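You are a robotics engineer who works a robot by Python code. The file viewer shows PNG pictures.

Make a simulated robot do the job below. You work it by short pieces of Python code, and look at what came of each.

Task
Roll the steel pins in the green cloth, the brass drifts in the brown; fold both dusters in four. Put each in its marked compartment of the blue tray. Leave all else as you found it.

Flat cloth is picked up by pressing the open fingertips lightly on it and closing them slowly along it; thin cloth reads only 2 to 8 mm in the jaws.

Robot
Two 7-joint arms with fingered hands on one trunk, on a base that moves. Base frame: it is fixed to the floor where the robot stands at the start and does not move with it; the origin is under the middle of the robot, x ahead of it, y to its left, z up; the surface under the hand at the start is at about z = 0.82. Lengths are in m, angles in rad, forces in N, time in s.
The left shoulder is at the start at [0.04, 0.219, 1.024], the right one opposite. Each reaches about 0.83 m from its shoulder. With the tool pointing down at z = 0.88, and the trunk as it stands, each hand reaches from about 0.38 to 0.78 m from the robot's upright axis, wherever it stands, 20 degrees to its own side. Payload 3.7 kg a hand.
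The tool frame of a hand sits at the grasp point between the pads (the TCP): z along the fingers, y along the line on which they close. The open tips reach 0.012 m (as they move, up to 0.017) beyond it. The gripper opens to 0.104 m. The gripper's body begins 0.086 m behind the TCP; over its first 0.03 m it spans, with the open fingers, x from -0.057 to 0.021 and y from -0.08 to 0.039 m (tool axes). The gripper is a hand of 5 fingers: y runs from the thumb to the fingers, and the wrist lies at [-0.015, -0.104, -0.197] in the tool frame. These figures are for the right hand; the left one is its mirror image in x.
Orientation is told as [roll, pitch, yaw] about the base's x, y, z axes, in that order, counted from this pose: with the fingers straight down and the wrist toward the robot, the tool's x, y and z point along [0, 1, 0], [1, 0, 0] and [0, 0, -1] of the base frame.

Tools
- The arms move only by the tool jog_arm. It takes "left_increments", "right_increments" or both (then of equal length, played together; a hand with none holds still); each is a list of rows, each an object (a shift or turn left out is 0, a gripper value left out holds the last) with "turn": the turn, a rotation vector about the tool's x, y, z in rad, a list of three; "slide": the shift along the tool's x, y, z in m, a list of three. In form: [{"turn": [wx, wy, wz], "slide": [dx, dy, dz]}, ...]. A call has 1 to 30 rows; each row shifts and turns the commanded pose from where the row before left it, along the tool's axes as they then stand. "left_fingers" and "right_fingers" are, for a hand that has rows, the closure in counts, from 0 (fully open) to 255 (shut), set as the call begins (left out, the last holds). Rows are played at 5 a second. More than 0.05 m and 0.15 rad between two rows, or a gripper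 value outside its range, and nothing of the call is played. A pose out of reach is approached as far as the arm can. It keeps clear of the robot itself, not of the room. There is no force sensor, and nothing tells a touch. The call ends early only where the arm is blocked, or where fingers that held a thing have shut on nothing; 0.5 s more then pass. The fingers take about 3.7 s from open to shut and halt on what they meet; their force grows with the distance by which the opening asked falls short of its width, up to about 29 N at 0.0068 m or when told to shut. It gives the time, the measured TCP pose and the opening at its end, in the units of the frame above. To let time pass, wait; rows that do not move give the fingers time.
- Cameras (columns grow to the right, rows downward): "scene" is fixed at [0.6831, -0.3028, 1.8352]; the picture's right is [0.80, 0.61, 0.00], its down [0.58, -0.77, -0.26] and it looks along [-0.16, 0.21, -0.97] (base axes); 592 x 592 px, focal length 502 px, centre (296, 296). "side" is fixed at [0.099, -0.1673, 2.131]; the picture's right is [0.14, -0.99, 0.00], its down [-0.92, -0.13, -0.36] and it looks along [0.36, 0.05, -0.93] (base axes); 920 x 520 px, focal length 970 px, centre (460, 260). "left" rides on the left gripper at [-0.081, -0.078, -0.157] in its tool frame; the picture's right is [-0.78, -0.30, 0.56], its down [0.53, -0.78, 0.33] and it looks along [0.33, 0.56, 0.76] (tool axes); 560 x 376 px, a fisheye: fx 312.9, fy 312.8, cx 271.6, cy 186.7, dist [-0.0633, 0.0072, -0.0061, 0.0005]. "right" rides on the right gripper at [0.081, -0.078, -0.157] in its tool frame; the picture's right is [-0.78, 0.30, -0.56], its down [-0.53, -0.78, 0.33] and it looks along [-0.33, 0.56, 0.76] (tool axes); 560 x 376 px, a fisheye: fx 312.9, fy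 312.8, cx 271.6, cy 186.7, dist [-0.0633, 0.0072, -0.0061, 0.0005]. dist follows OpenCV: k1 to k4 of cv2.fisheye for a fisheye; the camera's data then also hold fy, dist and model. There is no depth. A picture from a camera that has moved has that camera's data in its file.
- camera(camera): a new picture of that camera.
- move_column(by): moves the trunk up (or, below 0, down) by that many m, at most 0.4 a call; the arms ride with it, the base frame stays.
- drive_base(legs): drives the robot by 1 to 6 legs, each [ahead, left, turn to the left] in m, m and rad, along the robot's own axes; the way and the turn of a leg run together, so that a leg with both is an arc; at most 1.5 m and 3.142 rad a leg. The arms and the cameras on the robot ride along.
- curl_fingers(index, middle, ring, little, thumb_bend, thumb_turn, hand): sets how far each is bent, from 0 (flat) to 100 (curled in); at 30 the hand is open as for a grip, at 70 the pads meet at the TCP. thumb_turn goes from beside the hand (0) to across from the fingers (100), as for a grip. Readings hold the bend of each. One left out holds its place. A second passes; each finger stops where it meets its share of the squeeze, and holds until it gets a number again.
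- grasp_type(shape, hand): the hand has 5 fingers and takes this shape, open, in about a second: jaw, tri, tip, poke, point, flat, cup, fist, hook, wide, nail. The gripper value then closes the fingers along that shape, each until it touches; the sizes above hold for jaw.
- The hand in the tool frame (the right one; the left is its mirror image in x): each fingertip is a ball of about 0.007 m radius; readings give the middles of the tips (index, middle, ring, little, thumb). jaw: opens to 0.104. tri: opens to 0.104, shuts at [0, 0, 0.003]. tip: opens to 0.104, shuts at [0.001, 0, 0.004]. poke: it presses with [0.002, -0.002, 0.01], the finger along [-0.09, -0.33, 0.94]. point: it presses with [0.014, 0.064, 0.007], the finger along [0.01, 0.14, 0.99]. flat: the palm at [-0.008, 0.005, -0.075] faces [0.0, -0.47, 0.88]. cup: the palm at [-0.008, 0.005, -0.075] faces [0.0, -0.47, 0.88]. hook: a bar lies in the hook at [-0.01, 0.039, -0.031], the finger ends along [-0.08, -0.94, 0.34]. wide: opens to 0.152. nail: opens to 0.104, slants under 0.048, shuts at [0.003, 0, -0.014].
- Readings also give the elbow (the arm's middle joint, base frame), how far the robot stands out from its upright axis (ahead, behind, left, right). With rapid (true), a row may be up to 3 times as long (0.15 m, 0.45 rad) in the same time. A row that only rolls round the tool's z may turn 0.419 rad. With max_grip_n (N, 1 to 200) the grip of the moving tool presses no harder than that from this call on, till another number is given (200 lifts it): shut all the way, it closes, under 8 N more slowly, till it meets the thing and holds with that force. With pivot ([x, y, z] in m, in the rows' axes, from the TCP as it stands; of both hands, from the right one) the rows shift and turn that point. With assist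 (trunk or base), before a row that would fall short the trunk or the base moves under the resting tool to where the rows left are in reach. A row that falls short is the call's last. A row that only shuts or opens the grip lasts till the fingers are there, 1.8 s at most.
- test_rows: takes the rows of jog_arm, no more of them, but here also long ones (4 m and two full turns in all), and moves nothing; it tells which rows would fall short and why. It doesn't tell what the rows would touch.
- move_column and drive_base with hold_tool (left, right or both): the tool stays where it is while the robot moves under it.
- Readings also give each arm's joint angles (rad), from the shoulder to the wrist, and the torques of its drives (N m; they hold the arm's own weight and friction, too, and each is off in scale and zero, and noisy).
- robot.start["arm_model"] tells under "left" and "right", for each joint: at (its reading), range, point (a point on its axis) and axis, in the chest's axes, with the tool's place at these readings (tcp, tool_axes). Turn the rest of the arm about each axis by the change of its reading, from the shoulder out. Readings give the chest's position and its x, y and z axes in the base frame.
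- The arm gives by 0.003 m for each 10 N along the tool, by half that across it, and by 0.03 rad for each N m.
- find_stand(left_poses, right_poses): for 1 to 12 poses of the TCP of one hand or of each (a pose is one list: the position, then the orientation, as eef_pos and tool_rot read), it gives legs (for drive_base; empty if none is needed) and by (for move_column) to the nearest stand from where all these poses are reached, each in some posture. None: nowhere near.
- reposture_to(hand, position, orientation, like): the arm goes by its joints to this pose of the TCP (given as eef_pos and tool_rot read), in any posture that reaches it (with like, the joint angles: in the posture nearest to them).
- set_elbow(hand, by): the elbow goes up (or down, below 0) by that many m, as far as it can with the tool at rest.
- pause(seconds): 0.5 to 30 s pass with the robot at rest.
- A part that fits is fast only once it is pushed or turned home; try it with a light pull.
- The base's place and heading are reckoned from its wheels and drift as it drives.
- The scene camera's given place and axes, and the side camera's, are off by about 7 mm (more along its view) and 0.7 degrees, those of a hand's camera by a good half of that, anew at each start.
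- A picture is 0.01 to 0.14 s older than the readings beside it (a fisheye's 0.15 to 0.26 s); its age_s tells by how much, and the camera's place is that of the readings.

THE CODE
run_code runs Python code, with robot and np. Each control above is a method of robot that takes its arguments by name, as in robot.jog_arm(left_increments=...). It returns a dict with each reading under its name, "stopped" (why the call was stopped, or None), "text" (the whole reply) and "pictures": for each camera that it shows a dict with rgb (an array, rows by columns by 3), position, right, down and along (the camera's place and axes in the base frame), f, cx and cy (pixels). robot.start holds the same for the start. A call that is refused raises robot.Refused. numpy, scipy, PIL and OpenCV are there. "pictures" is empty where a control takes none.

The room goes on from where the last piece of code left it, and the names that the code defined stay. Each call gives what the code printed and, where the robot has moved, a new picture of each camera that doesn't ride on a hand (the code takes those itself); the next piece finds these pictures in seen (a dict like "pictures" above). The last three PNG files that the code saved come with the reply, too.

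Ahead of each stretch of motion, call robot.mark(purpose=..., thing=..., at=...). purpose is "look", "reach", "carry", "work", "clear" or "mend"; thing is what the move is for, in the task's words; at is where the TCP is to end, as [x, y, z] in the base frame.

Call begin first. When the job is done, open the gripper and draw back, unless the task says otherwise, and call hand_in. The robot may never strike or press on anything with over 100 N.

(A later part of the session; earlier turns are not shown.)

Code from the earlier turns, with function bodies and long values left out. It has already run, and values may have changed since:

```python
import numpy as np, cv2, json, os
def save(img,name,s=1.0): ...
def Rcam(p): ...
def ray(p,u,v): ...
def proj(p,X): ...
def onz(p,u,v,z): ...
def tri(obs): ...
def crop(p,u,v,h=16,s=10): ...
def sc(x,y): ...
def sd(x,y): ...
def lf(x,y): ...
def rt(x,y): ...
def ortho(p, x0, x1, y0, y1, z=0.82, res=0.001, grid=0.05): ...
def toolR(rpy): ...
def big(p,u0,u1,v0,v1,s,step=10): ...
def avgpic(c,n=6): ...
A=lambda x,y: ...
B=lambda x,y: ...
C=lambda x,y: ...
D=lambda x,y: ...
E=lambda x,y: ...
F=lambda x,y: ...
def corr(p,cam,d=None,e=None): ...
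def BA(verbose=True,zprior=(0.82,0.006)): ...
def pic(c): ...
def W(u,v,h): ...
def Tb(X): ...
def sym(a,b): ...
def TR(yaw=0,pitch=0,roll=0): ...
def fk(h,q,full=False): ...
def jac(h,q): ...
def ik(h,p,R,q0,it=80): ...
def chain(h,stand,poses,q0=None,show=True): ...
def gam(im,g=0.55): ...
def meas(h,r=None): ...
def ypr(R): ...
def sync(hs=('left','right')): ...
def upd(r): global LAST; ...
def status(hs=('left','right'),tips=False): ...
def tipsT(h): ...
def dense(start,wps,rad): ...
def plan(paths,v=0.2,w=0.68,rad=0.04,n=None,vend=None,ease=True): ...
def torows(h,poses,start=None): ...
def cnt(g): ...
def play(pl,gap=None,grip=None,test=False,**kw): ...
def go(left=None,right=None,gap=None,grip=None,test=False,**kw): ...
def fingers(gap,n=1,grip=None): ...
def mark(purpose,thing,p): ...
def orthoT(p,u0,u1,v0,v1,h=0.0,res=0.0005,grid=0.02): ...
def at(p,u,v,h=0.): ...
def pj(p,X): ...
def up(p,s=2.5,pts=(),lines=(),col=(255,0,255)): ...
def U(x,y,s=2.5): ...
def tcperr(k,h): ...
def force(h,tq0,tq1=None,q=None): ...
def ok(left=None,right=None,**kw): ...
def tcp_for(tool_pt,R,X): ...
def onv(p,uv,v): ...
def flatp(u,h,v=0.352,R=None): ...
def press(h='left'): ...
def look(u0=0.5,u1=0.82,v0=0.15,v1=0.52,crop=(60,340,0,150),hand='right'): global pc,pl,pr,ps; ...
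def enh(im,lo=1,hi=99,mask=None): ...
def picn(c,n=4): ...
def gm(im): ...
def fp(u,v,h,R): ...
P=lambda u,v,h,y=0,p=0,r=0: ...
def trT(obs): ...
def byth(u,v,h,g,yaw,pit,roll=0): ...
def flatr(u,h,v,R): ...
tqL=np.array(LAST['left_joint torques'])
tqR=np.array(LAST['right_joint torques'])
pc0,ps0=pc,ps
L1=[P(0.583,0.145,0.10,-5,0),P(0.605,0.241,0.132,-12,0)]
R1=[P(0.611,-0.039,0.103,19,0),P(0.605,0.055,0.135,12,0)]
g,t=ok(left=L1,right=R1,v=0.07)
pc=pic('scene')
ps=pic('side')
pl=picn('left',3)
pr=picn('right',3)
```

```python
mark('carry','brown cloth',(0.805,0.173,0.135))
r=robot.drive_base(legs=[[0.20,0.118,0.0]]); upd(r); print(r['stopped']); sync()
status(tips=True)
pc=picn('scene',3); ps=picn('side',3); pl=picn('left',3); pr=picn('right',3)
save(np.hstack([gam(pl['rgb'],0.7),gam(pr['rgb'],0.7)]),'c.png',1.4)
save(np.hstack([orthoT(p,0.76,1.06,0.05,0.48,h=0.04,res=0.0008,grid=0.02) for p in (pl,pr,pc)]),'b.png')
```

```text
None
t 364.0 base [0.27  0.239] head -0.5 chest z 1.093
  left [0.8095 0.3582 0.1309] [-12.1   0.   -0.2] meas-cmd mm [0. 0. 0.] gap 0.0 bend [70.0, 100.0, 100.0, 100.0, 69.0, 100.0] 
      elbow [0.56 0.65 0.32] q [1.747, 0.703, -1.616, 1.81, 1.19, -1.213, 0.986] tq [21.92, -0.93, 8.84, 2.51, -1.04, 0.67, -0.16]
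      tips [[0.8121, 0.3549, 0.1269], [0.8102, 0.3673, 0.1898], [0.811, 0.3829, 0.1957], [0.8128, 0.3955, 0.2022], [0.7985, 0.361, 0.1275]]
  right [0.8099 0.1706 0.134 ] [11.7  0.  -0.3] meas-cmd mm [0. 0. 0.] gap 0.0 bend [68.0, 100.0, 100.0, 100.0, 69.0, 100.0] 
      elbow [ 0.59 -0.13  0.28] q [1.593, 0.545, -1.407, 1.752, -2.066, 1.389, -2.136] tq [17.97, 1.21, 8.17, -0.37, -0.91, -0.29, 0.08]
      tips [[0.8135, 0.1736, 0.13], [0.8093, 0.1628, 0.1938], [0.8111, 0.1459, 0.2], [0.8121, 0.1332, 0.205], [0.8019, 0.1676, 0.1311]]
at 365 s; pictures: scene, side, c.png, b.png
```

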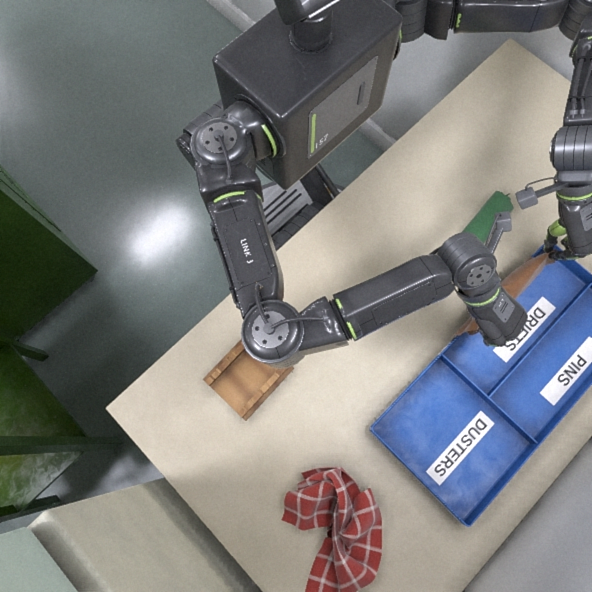

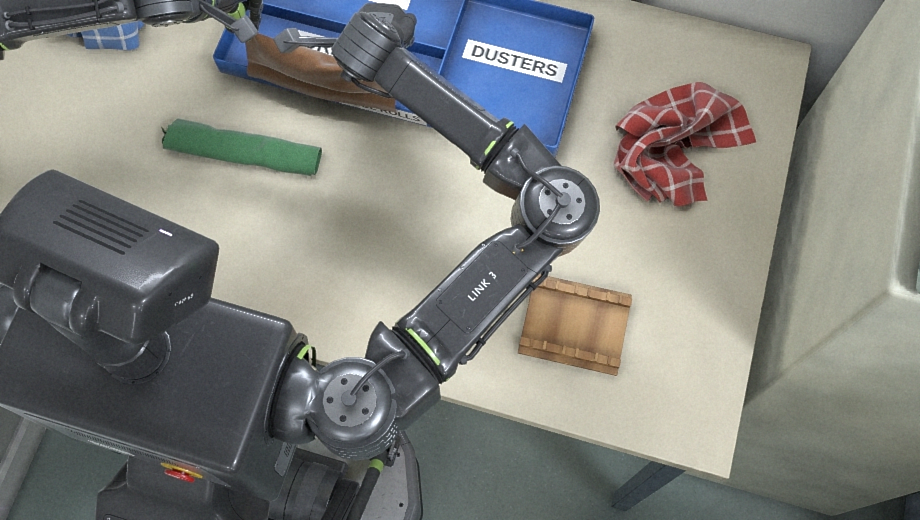

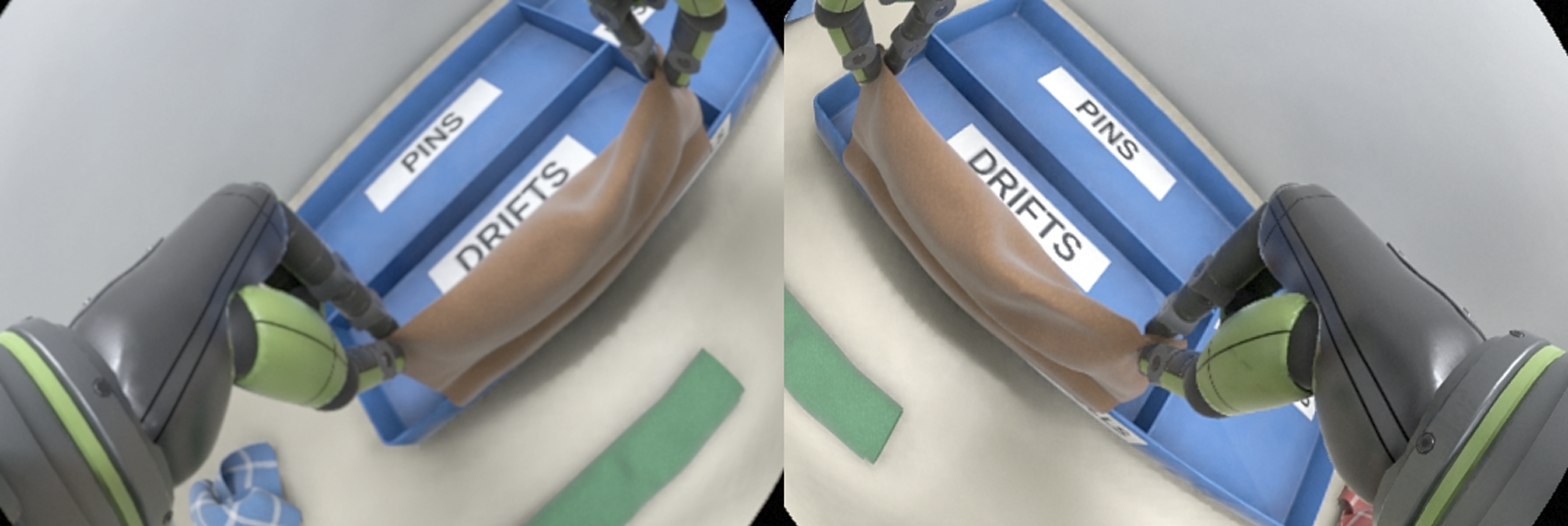

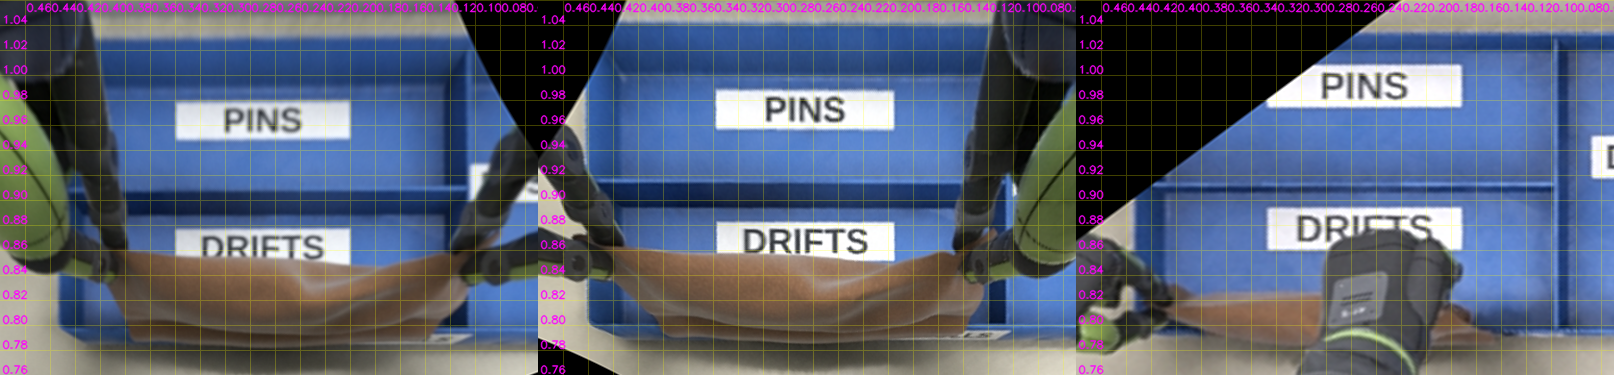

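```python
save(np.hstack([gam(big(pl,280,380,230,310,8,10),0.7),gam(big(pr,20,120,50,130,8,10),0.7)]),'a.png')
save(np.hstack([gam(big(pl,440,540,50,130,8,10),0.7),gam(big(pr,190,290,230,310,8,10),0.7)]),'b.png')
save(gam(big(ps,225,425,10,130,8,10),0.7),'c.png')
```

```text
at 365 s; pictures: a.png, b.png, c.png
```

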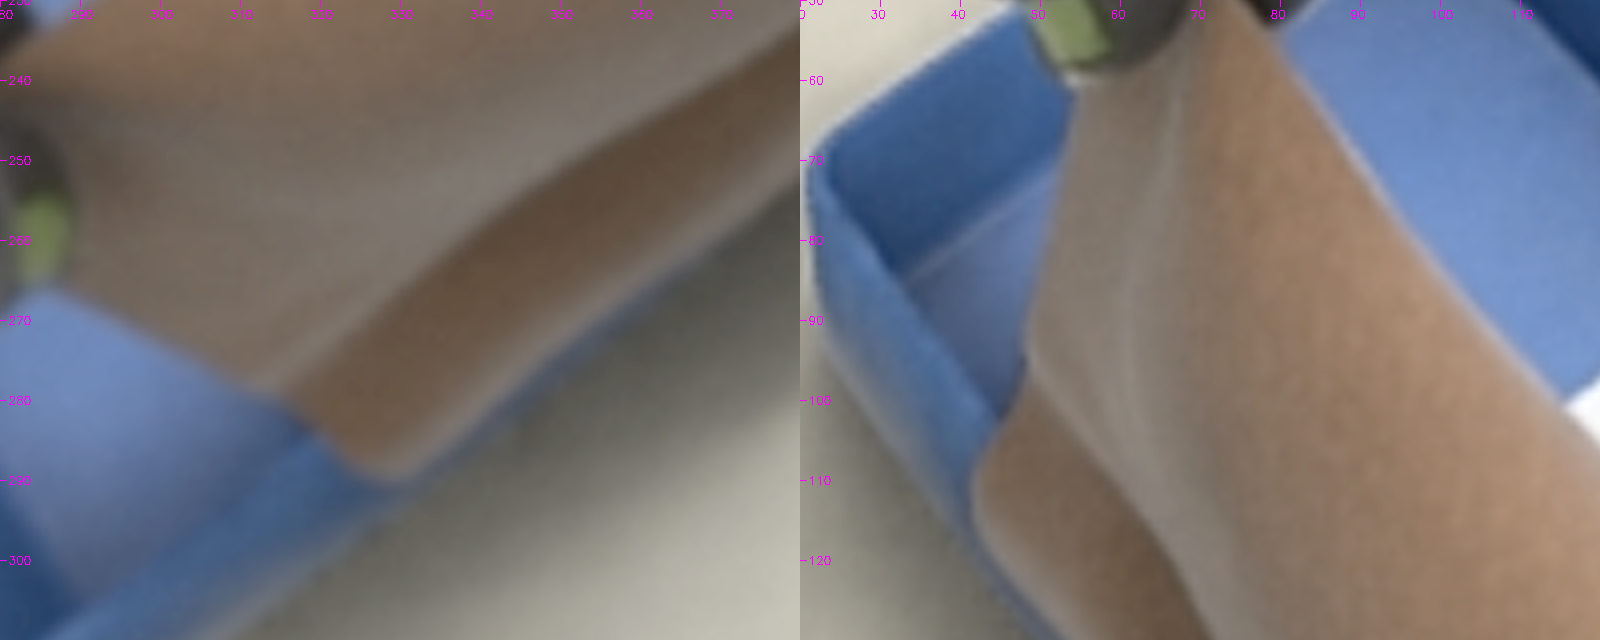

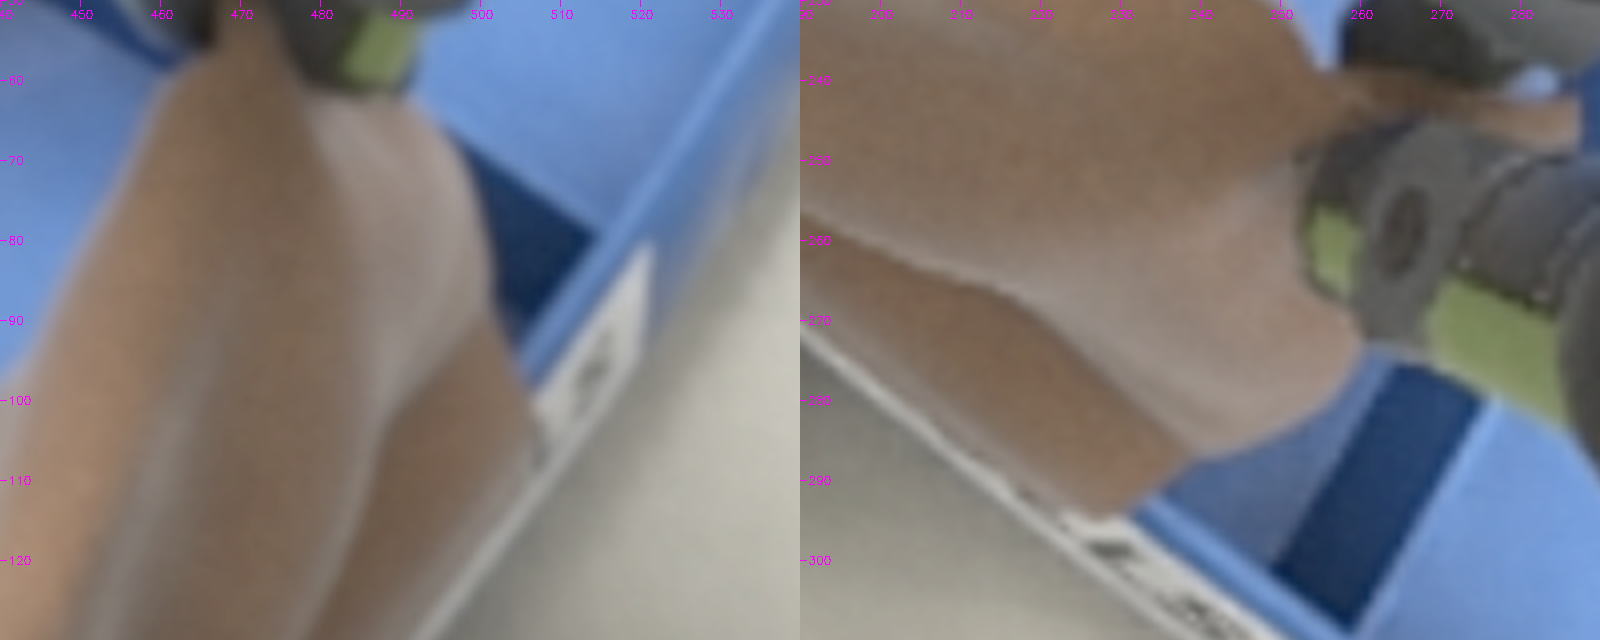

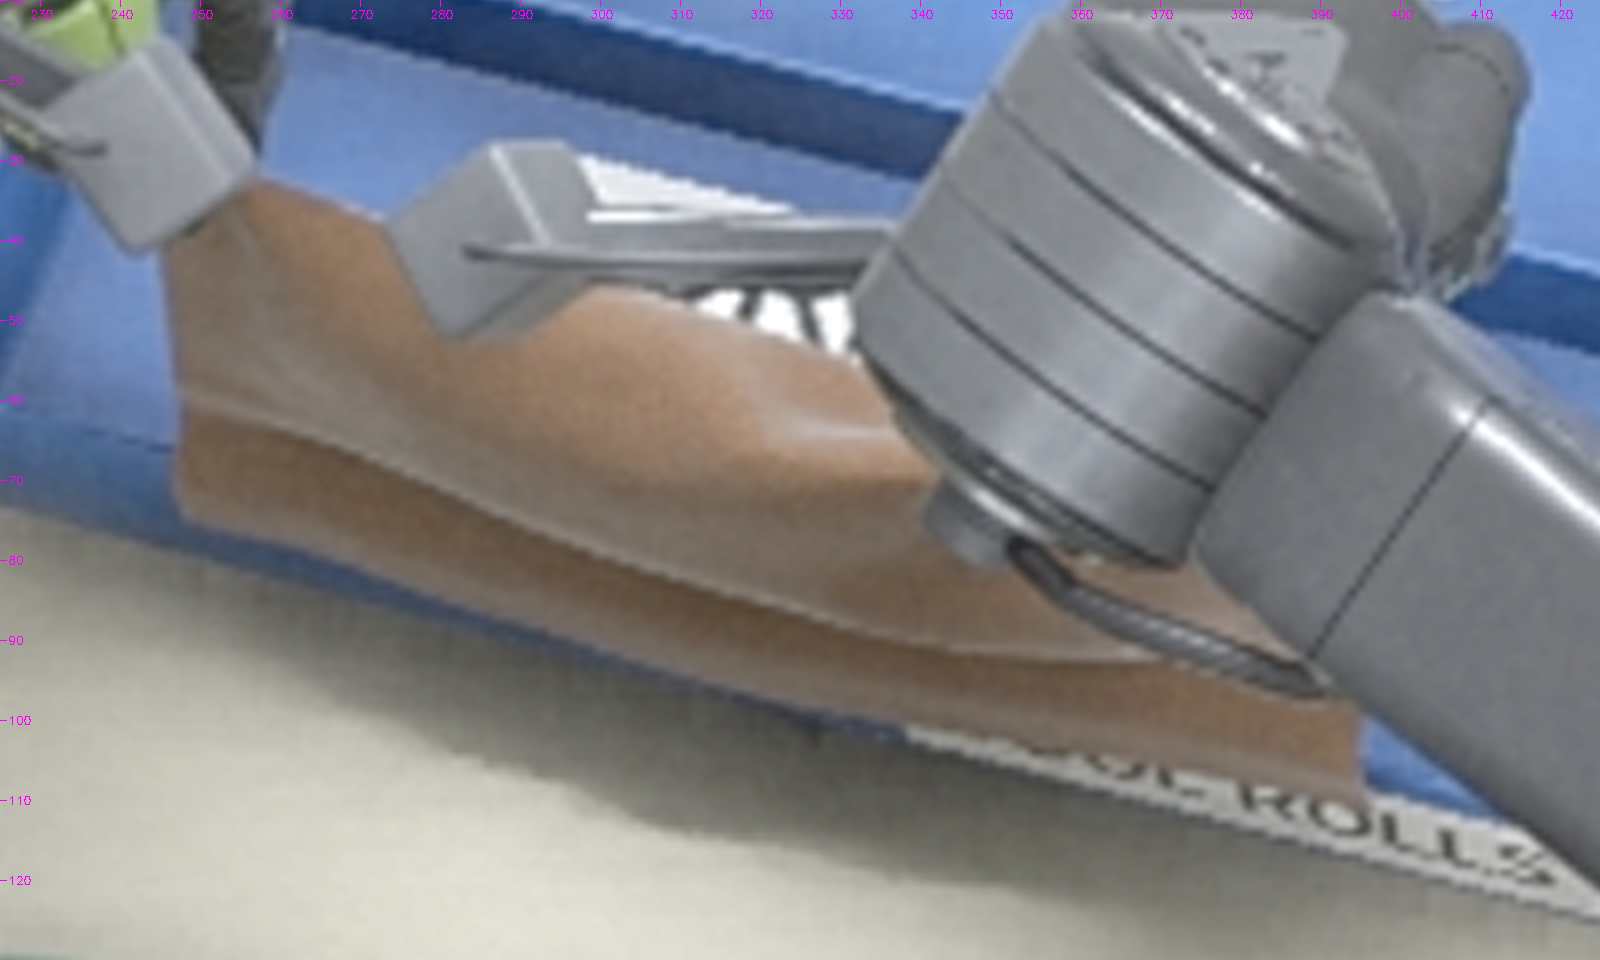

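```python
print('L corner',trT([(pl,(329,290)),(pr,(42,114))]),trT([(pl,(329,290)),(pr,(42,114)),(ps,(248,74.5))]))
print('R corner',trT([(pl,(507,103)),(pr,(228,295))]),trT([(pl,(507,103)),(pr,(228,295)),(ps,(395.5,110))]))
print('L crease',trT([(pl,(313,279)),(pr,(49,95))]))
print('R crease',trT([(pl,(501,86)),(pr,(239,287))]))
save(gam(big(pc,440,570,235,365,7,10),0.7),'c.png')
```

```text
L corner [0.7869 0.3702 0.0502] [0.7932 0.3795 0.0255]
R corner [0.7886 0.145  0.0531] [0.7911 0.1392 0.0402]
L crease [0.7957 0.3692 0.0716]
R crease [0.7925 0.1505 0.0785]
at 365 s; pictures: c.png
```

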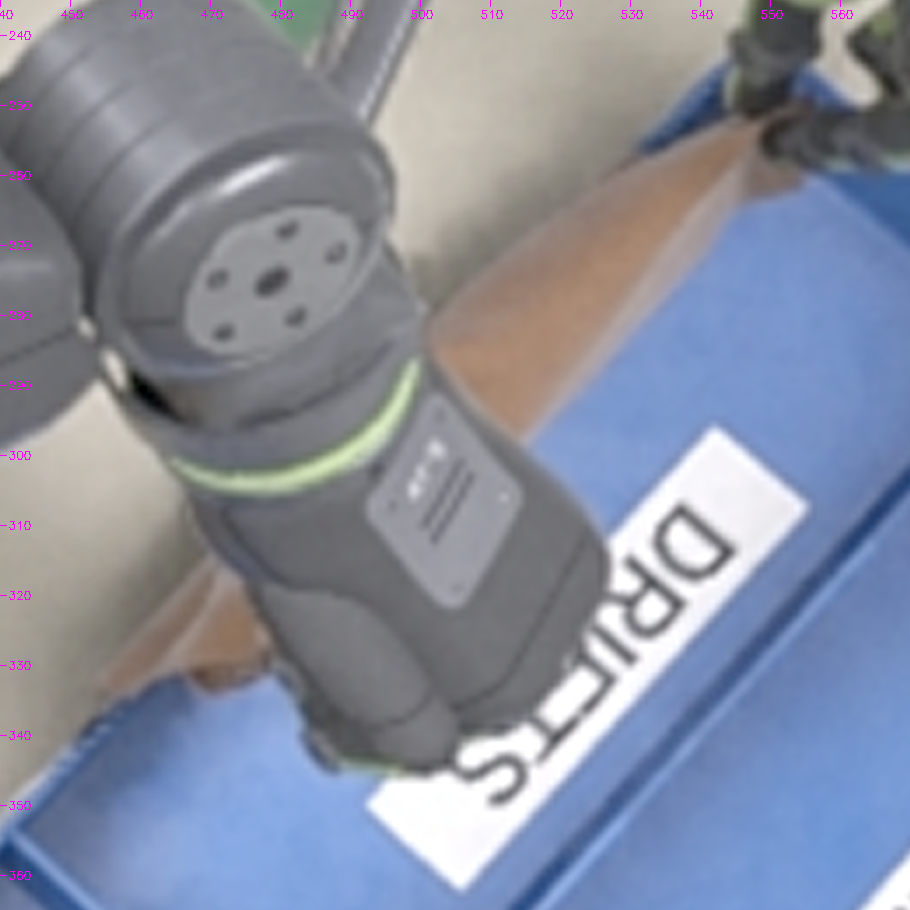

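```python
mark('carry','brown cloth',(0.843,0.177,0.06))
def both(u,h,p=0,vl=0.363,vr=0.177,yl=12): return P(u,vl,h,-yl,p),P(u+0.001,vr,h+0.003,yl,p)
ws=[both(0.85,0.132),both(0.889,0.112),both(0.890,0.083),both(0.862,0.072),both(0.842,0.062)]
L1=[w[0] for w in ws]; R1=[w[1] for w in ws]
g,t=ok(left=L1,right=R1,v=0.05); print(g)
if g: go(left=L1,right=R1,v=0.05,vend=0.03,rad=0.012)
status(tips=True)
pc=picn('scene',3); ps=picn('side',3); pl=picn('left',3); pr=picn('right',3)
save(np.hstack([gam(pl['rgb'],0.6),gam(pr['rgb'],0.6)]),'c.png',1.4)
save(np.hstack([gam(big(ps,225,425,0,130,5,10),0.6),gam(big(pc,450,580,235,365,5,10),0.6)]),'b.png')
```

```text
True
t 369.3 base [0.27  0.239] head -0.5 chest z 1.093
  left [0.8424 0.3616 0.0627] [-12.1  -0.1  -0.3] meas-cmd mm [ 0.4 -1.4  0.7] gap 0.0 bend [70.0, 100.0, 100.0, 100.0, 69.0, 100.0] 
      elbow [0.57 0.64 0.28] q [1.606, 0.663, -1.656, 1.682, 1.073, -1.08, 0.96] tq [22.29, -1.44, 8.13, 2.67, -0.89, 0.62, -0.03]
      tips [[0.8449, 0.3583, 0.0587], [0.843, 0.3708, 0.1216], [0.8437, 0.3864, 0.1275], [0.8455, 0.3991, 0.1339], [0.8313, 0.3644, 0.0593]]
  right [0.8427 0.1771 0.0645] [12.2  0.3  0. ] meas-cmd mm [-0.3  0.1 -0.5] gap 0.0 bend [68.0, 100.0, 100.0, 100.0, 69.0, 100.0] 
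      elbow [ 0.59 -0.11  0.25] q [1.48, 0.492, -1.473, 1.611, -2.168, 1.236, -2.171] tq [17.63, 0.46, 7.8, 0.14, -0.64, -0.39, 0.03]
      tips [[0.8462, 0.1801, 0.0605], [0.8425, 0.169, 0.1243], [0.8446, 0.1521, 0.1304], [0.8457, 0.1394, 0.1353], [0.8348, 0.174, 0.0616]]
at 369 s; pictures: scene, side, c.png, b.png
```

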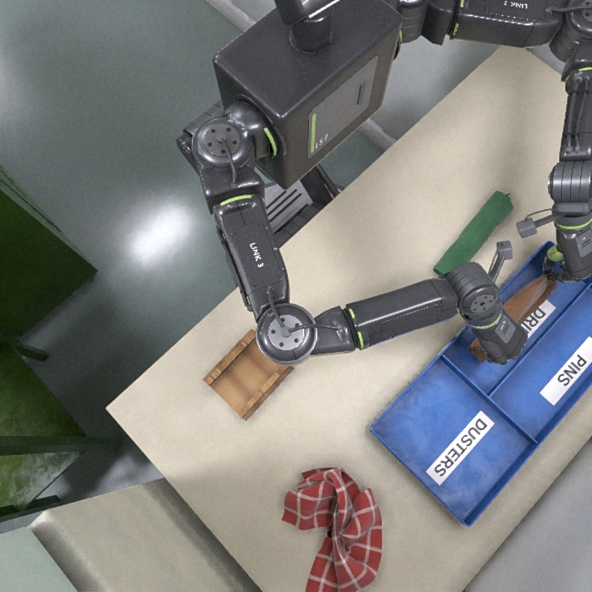

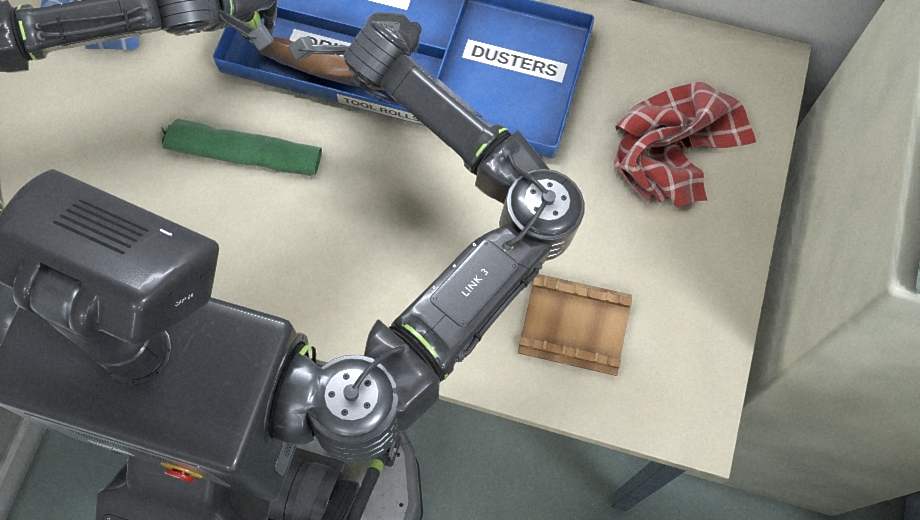

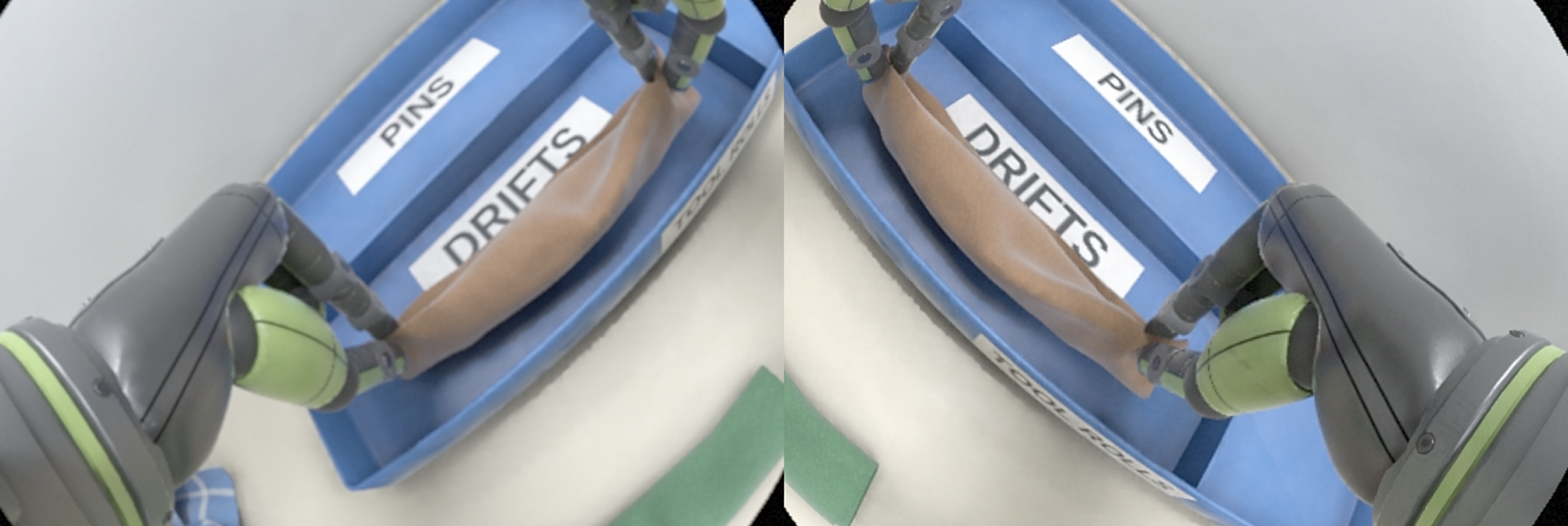

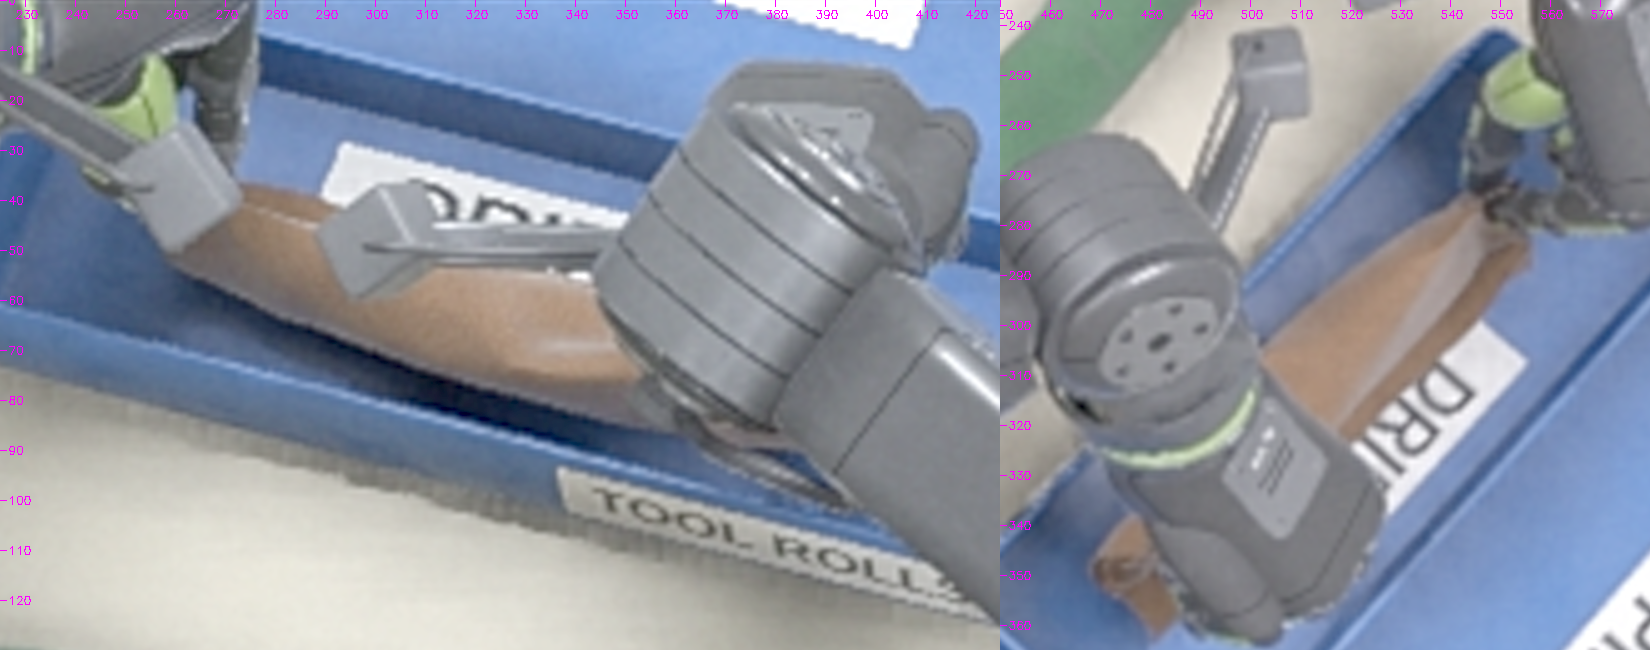

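```python
mark('carry','brown cloth',(0.873,0.175,0.025))
ws=[both(0.834,0.054),both(0.838,0.047,-1),both(0.856,0.038,-4,0.364,0.176),both(0.871,0.024,-8,0.365,0.175)]
L1=[w[0] for w in ws]; R1=[w[1] for w in ws]
g,t=ok(left=L1,right=R1,v=0.035); print(g)
if g: go(left=L1,right=R1,v=0.035,rad=0.008)
status(tips=True)
pc=picn('scene',3); ps=picn('side',3); pl=picn('left',3); pr=picn('right',3)
save(np.hstack([gam(pl['rgb'],0.6),gam(pr['rgb'],0.6)]),'c.png',1.4)
save(np.hstack([gam(big(ps,225,425,0,130,5,10),0.6),gam(big(pc,450,580,235,365,5,10),0.6)]),'b.png')
```

```text
True
t 372.2 base [0.27  0.239] head -0.5 chest z 1.093
  left [0.8708 0.3637 0.0251] [-12.2  -8.2   0.1] meas-cmd mm [-0.2 -1.3  1.1] gap 0.0 bend [70.0, 100.0, 100.0, 100.0, 69.0, 100.0] 
      elbow [0.57 0.64 0.25] q [1.508, 0.663, -1.693, 1.649, 0.822, -0.922, 1.072] tq [20.77, 0.09, 6.97, 2.18, -0.83, 0.49, -0.16]
      tips [[0.8739, 0.3603, 0.0216], [0.8633, 0.3742, 0.0832], [0.8633, 0.39, 0.0889], [0.8642, 0.4028, 0.0952], [0.861, 0.367, 0.0202]]
  right [0.8716 0.1739 0.0273] [11.8 -7.9 -0.2] meas-cmd mm [-0.4 -1.1  0.3] gap 0.0 bend [68.0, 100.0, 100.0, 100.0, 69.0, 100.0] 
      elbow [ 0.59 -0.12  0.22] q [1.388, 0.501, -1.513, 1.585, -2.396, 1.077, -2.091] tq [16.96, 1.33, 7.32, 0.18, -0.73, -0.43, -0.05]
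      tips [[0.8757, 0.177, 0.0239], [0.863, 0.1643, 0.0863], [0.8641, 0.1472, 0.0921], [0.8645, 0.1345, 0.0968], [0.8626, 0.1715, 0.0233]]
at 372 s; pictures: scene, side, c.png, b.png
```

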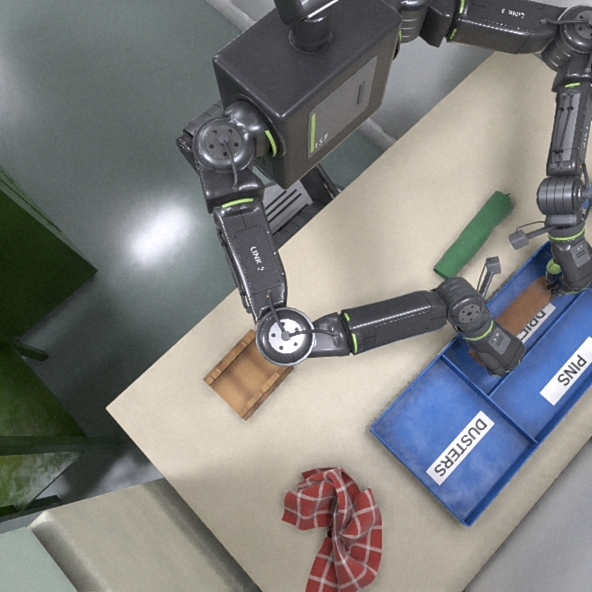

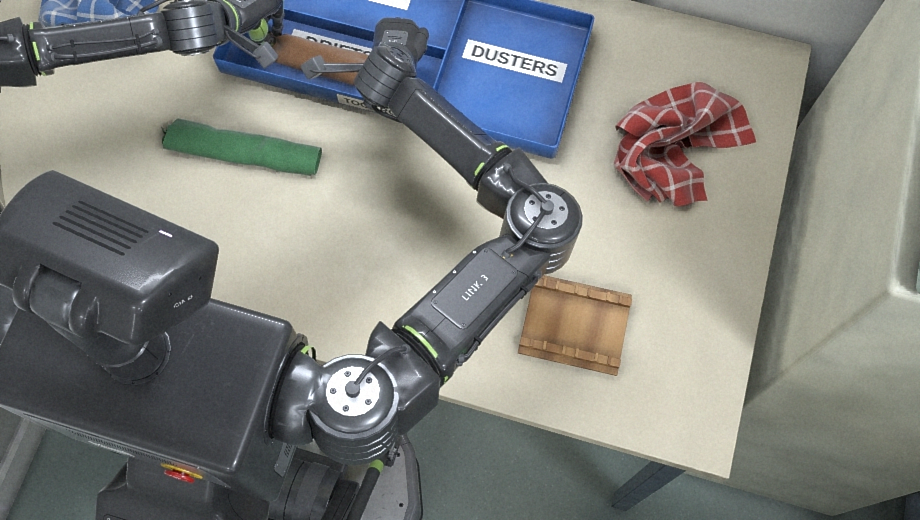

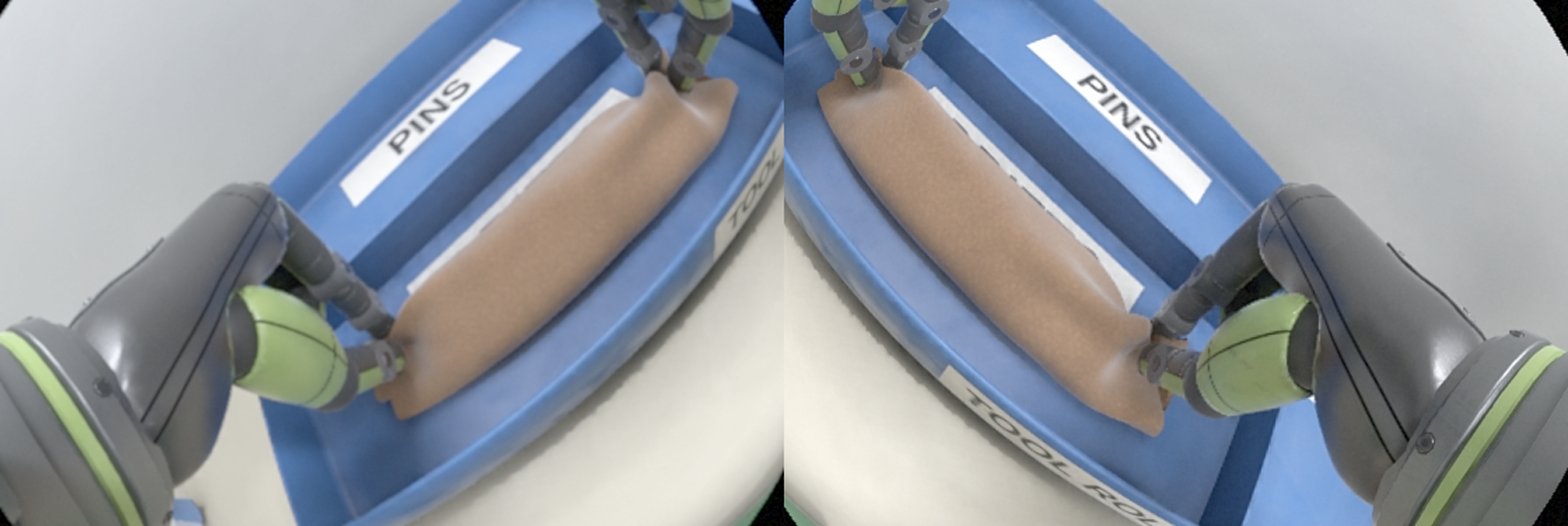

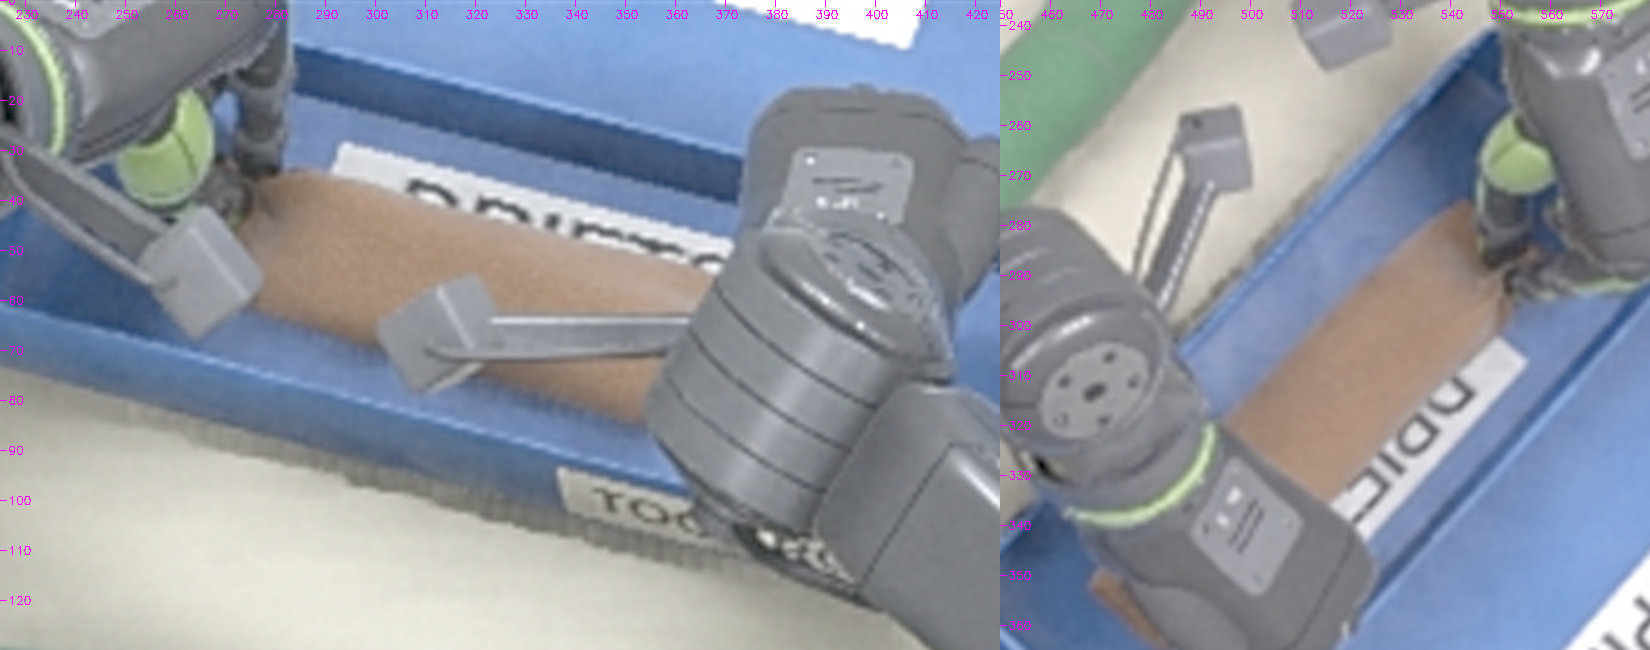

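```python
import inspect
status(['left','right'],tips=True)
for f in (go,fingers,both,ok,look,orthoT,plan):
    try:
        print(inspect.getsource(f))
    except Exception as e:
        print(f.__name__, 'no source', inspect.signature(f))
```

```text
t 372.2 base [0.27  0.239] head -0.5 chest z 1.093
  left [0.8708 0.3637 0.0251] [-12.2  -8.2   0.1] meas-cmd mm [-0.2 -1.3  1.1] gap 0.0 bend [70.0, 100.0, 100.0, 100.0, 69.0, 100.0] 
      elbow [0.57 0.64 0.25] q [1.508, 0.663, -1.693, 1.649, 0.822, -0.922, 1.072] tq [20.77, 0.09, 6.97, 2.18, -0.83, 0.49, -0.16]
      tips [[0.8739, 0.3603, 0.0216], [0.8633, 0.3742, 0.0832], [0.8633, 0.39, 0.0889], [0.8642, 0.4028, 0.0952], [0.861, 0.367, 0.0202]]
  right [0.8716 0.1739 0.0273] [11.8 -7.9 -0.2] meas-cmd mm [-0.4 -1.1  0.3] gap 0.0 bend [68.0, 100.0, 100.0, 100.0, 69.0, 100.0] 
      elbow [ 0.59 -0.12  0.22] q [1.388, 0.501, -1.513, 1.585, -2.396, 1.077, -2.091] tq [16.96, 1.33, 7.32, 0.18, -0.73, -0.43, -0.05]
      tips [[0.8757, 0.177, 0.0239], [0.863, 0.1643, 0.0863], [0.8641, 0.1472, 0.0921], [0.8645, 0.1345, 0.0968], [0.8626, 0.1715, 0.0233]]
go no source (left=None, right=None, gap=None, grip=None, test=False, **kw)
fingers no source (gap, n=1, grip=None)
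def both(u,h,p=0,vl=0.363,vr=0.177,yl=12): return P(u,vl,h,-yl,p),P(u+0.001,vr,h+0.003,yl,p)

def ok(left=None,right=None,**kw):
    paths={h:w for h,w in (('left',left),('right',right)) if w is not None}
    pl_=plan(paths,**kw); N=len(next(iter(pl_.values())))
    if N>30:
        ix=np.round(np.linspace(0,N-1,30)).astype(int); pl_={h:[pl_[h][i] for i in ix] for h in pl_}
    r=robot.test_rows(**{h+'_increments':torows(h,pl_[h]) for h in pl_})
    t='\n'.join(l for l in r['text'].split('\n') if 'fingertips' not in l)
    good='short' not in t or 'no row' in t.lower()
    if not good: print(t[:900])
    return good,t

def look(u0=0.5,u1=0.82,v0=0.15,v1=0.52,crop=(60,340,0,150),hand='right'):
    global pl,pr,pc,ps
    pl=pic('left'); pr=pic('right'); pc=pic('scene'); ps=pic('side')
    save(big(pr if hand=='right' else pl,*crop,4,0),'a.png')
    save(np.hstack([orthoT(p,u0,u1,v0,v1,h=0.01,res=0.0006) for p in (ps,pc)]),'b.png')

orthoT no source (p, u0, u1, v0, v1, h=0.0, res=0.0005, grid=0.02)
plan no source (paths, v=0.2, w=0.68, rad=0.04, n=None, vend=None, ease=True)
at 372 s; pictures: none, as the robot has not moved
```

```python
mark('clear','brown cloth roll',(0.865,0.27,0.10))
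print(fingers({'left':0.016,'right':0.016},n=3))
status(['left','right'],tips=True)
l1,r1=P(0.871,0.367,0.045,-12,-8),P(0.872,0.173,0.048,12,-8)
l2,r2=P(0.862,0.372,0.10,-12,-6),P(0.863,0.172,0.103,12,-6)
print(go(left=[l1,l2],right=[r1,r2],v=0.07))
status(['left','right'])
pl=pic('left'); pr=pic('right'); pc=pic('scene'); ps=pic('side')
save(np.hstack([pl['rgb'],pr['rgb']]),'a.png',1.5)
save(np.hstack([orthoT(p,0.58,1.06,0.08,0.54,h=0.02,res=0.0007) for p in (ps,pc)]),'b.png')
```

```text
True
t 373.7 base [0.27  0.239] head -0.5 chest z 1.092
  left [0.871  0.3639 0.0246] [-12.2  -8.2   0.1] meas-cmd mm [ 0.  -1.1  0.6] gap 0.019 bend [63.0, 93.0, 95.0, 96.0, 62.0, 100.0] 
      elbow [0.57 0.64 0.25] q [1.508, 0.663, -1.693, 1.651, 0.822, -0.922, 1.073] tq [21.52, -1.01, 7.4, 2.74, -0.82, 0.63, -0.1]
      tips [[0.8859, 0.3604, 0.0231], [0.8625, 0.3734, 0.0711], [0.8618, 0.3913, 0.0787], [0.8628, 0.4036, 0.0852], [0.8554, 0.3673, 0.0197]]
  right [0.872  0.1735 0.0271] [11.8 -7.9 -0.2] meas-cmd mm [-0.  -1.5  0.1] gap 0.0168 bend [63.0, 93.0, 95.0, 97.0, 63.0, 100.0] 
      elbow [ 0.59 -0.12  0.22] q [1.388, 0.503, -1.513, 1.585, -2.396, 1.077, -2.091] tq [17.14, 0.57, 7.26, 0.55, -0.67, -0.43, 0.04]
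      tips [[0.8865, 0.1768, 0.0255], [0.863, 0.1634, 0.0728], [0.8625, 0.1458, 0.0815], [0.8625, 0.1338, 0.088], [0.8568, 0.1705, 0.0225]]
True
t 375.4 base [0.27  0.239] head -0.5 chest z 1.087
  left [0.8623 0.3713 0.1007] [-12.2  -6.1   0.2] meas-cmd mm [ 0.3 -0.7  0.7] gap 0.019 bend [63.0, 93.0, 95.0, 96.0, 62.0, 100.0] 
      elbow [0.56 0.65 0.29] q [1.682, 0.693, -1.663, 1.684, 1.059, -1.04, 0.953] tq [20.47, -2.14, 7.25, 2.37, -0.88, 0.81, -0.14]
  right [0.8633 0.1708 0.1036] [11.9 -6.1  0.1] meas-cmd mm [ 0.3 -1.2  0.6] gap 0.0168 bend [63.0, 93.0, 95.0, 96.0, 63.0, 100.0] 
      elbow [ 0.59 -0.12  0.26] q [1.532, 0.518, -1.445, 1.62, -2.203, 1.208, -2.175] tq [16.63, -0.19, 7.18, -0.28, -0.68, -0.54, -0.01]
at 375 s; pictures: scene, side, a.png, b.png
```

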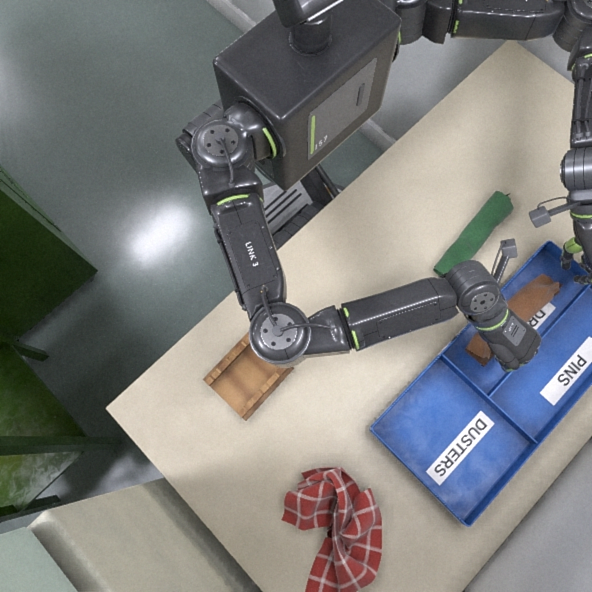

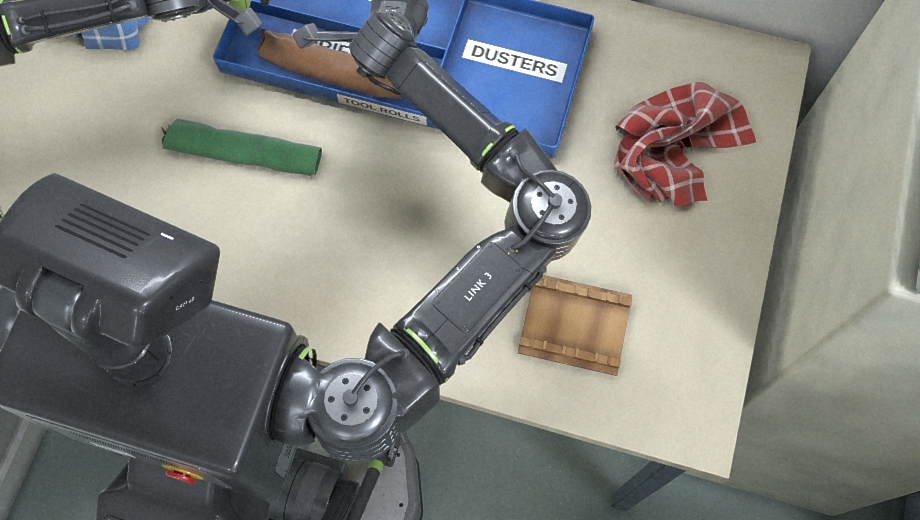

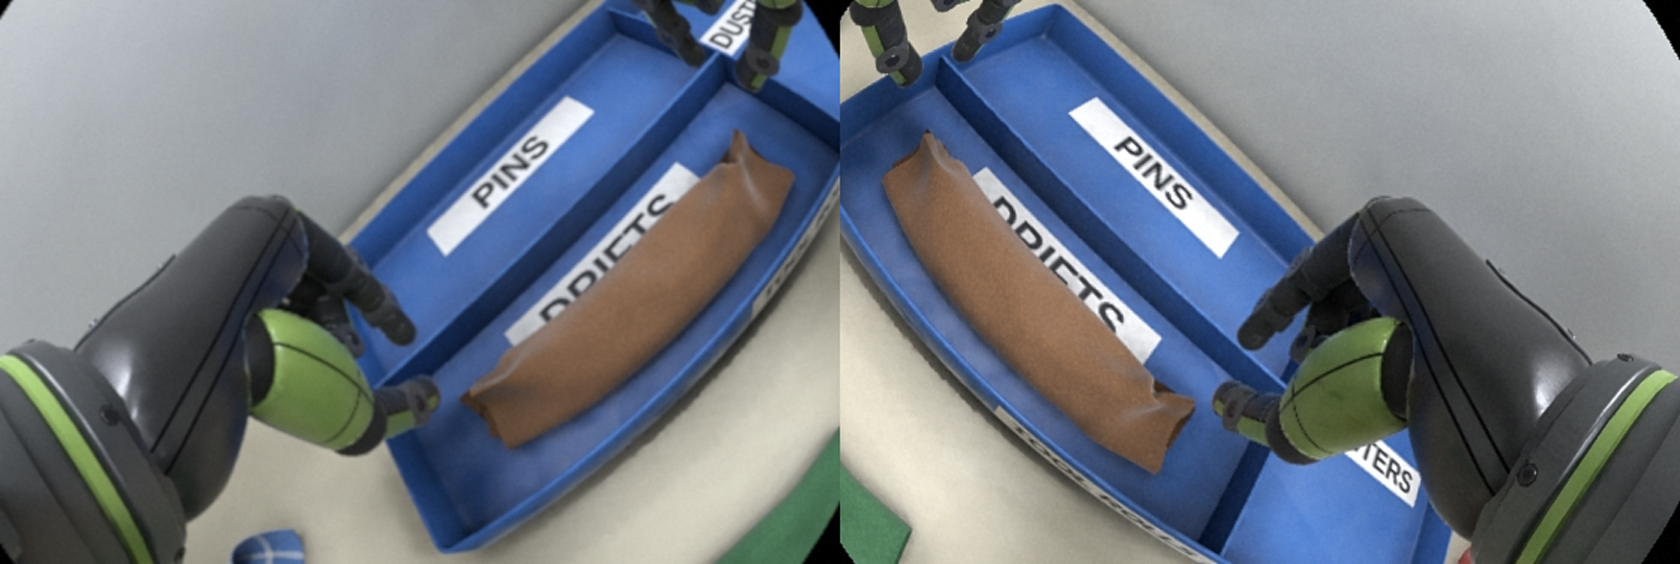

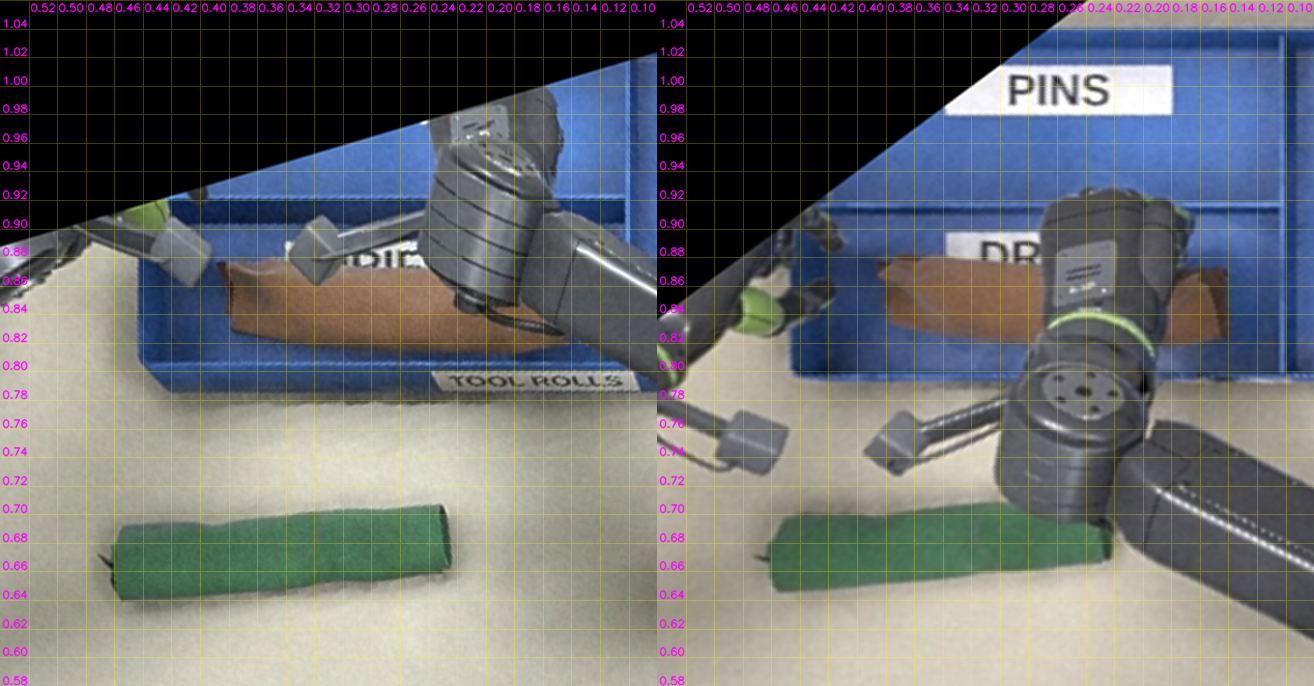

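```python
mark('reach','green cloth roll',(0.68,0.35,0.02))
L=[P(0.75,0.425,0.10,-9,-3),P(0.671,0.449,0.062,-6,-0.5)]
Rr=[P(0.76,0.225,0.103,13,-3),P(0.686,0.248,0.065,14,-0.5)]
g,t=ok(left=L,right=Rr); print(g)
for hnd,poses in (('left',L+[P(0.671,0.449,0.013,-6,-0.5)]),):
    try: chain(hnd,(0.27,0.239,1.087,-0.5),poses)
    except Exception as e: print(e)
```

```text
True
   left [0.75  0.425 0.1  ] err 0.000 margin 0.38 [ 1.62  1.01 -1.55  2.14  1.03 -1.24  1.07] elbow [0.5  0.72 0.28]
   left [0.671 0.449 0.062] err 0.000 margin 0.11 [ 1.48  1.19 -1.52  2.41  0.93 -1.31  1.2 ] elbow [0.45 0.74 0.26]
   left [0.671 0.449 0.013] err 0.000 margin 0.13 [ 1.28  1.17 -1.5   2.38  0.74 -1.26  1.23] elbow [0.45 0.74 0.23]
at 375 s; pictures: scene, side
```

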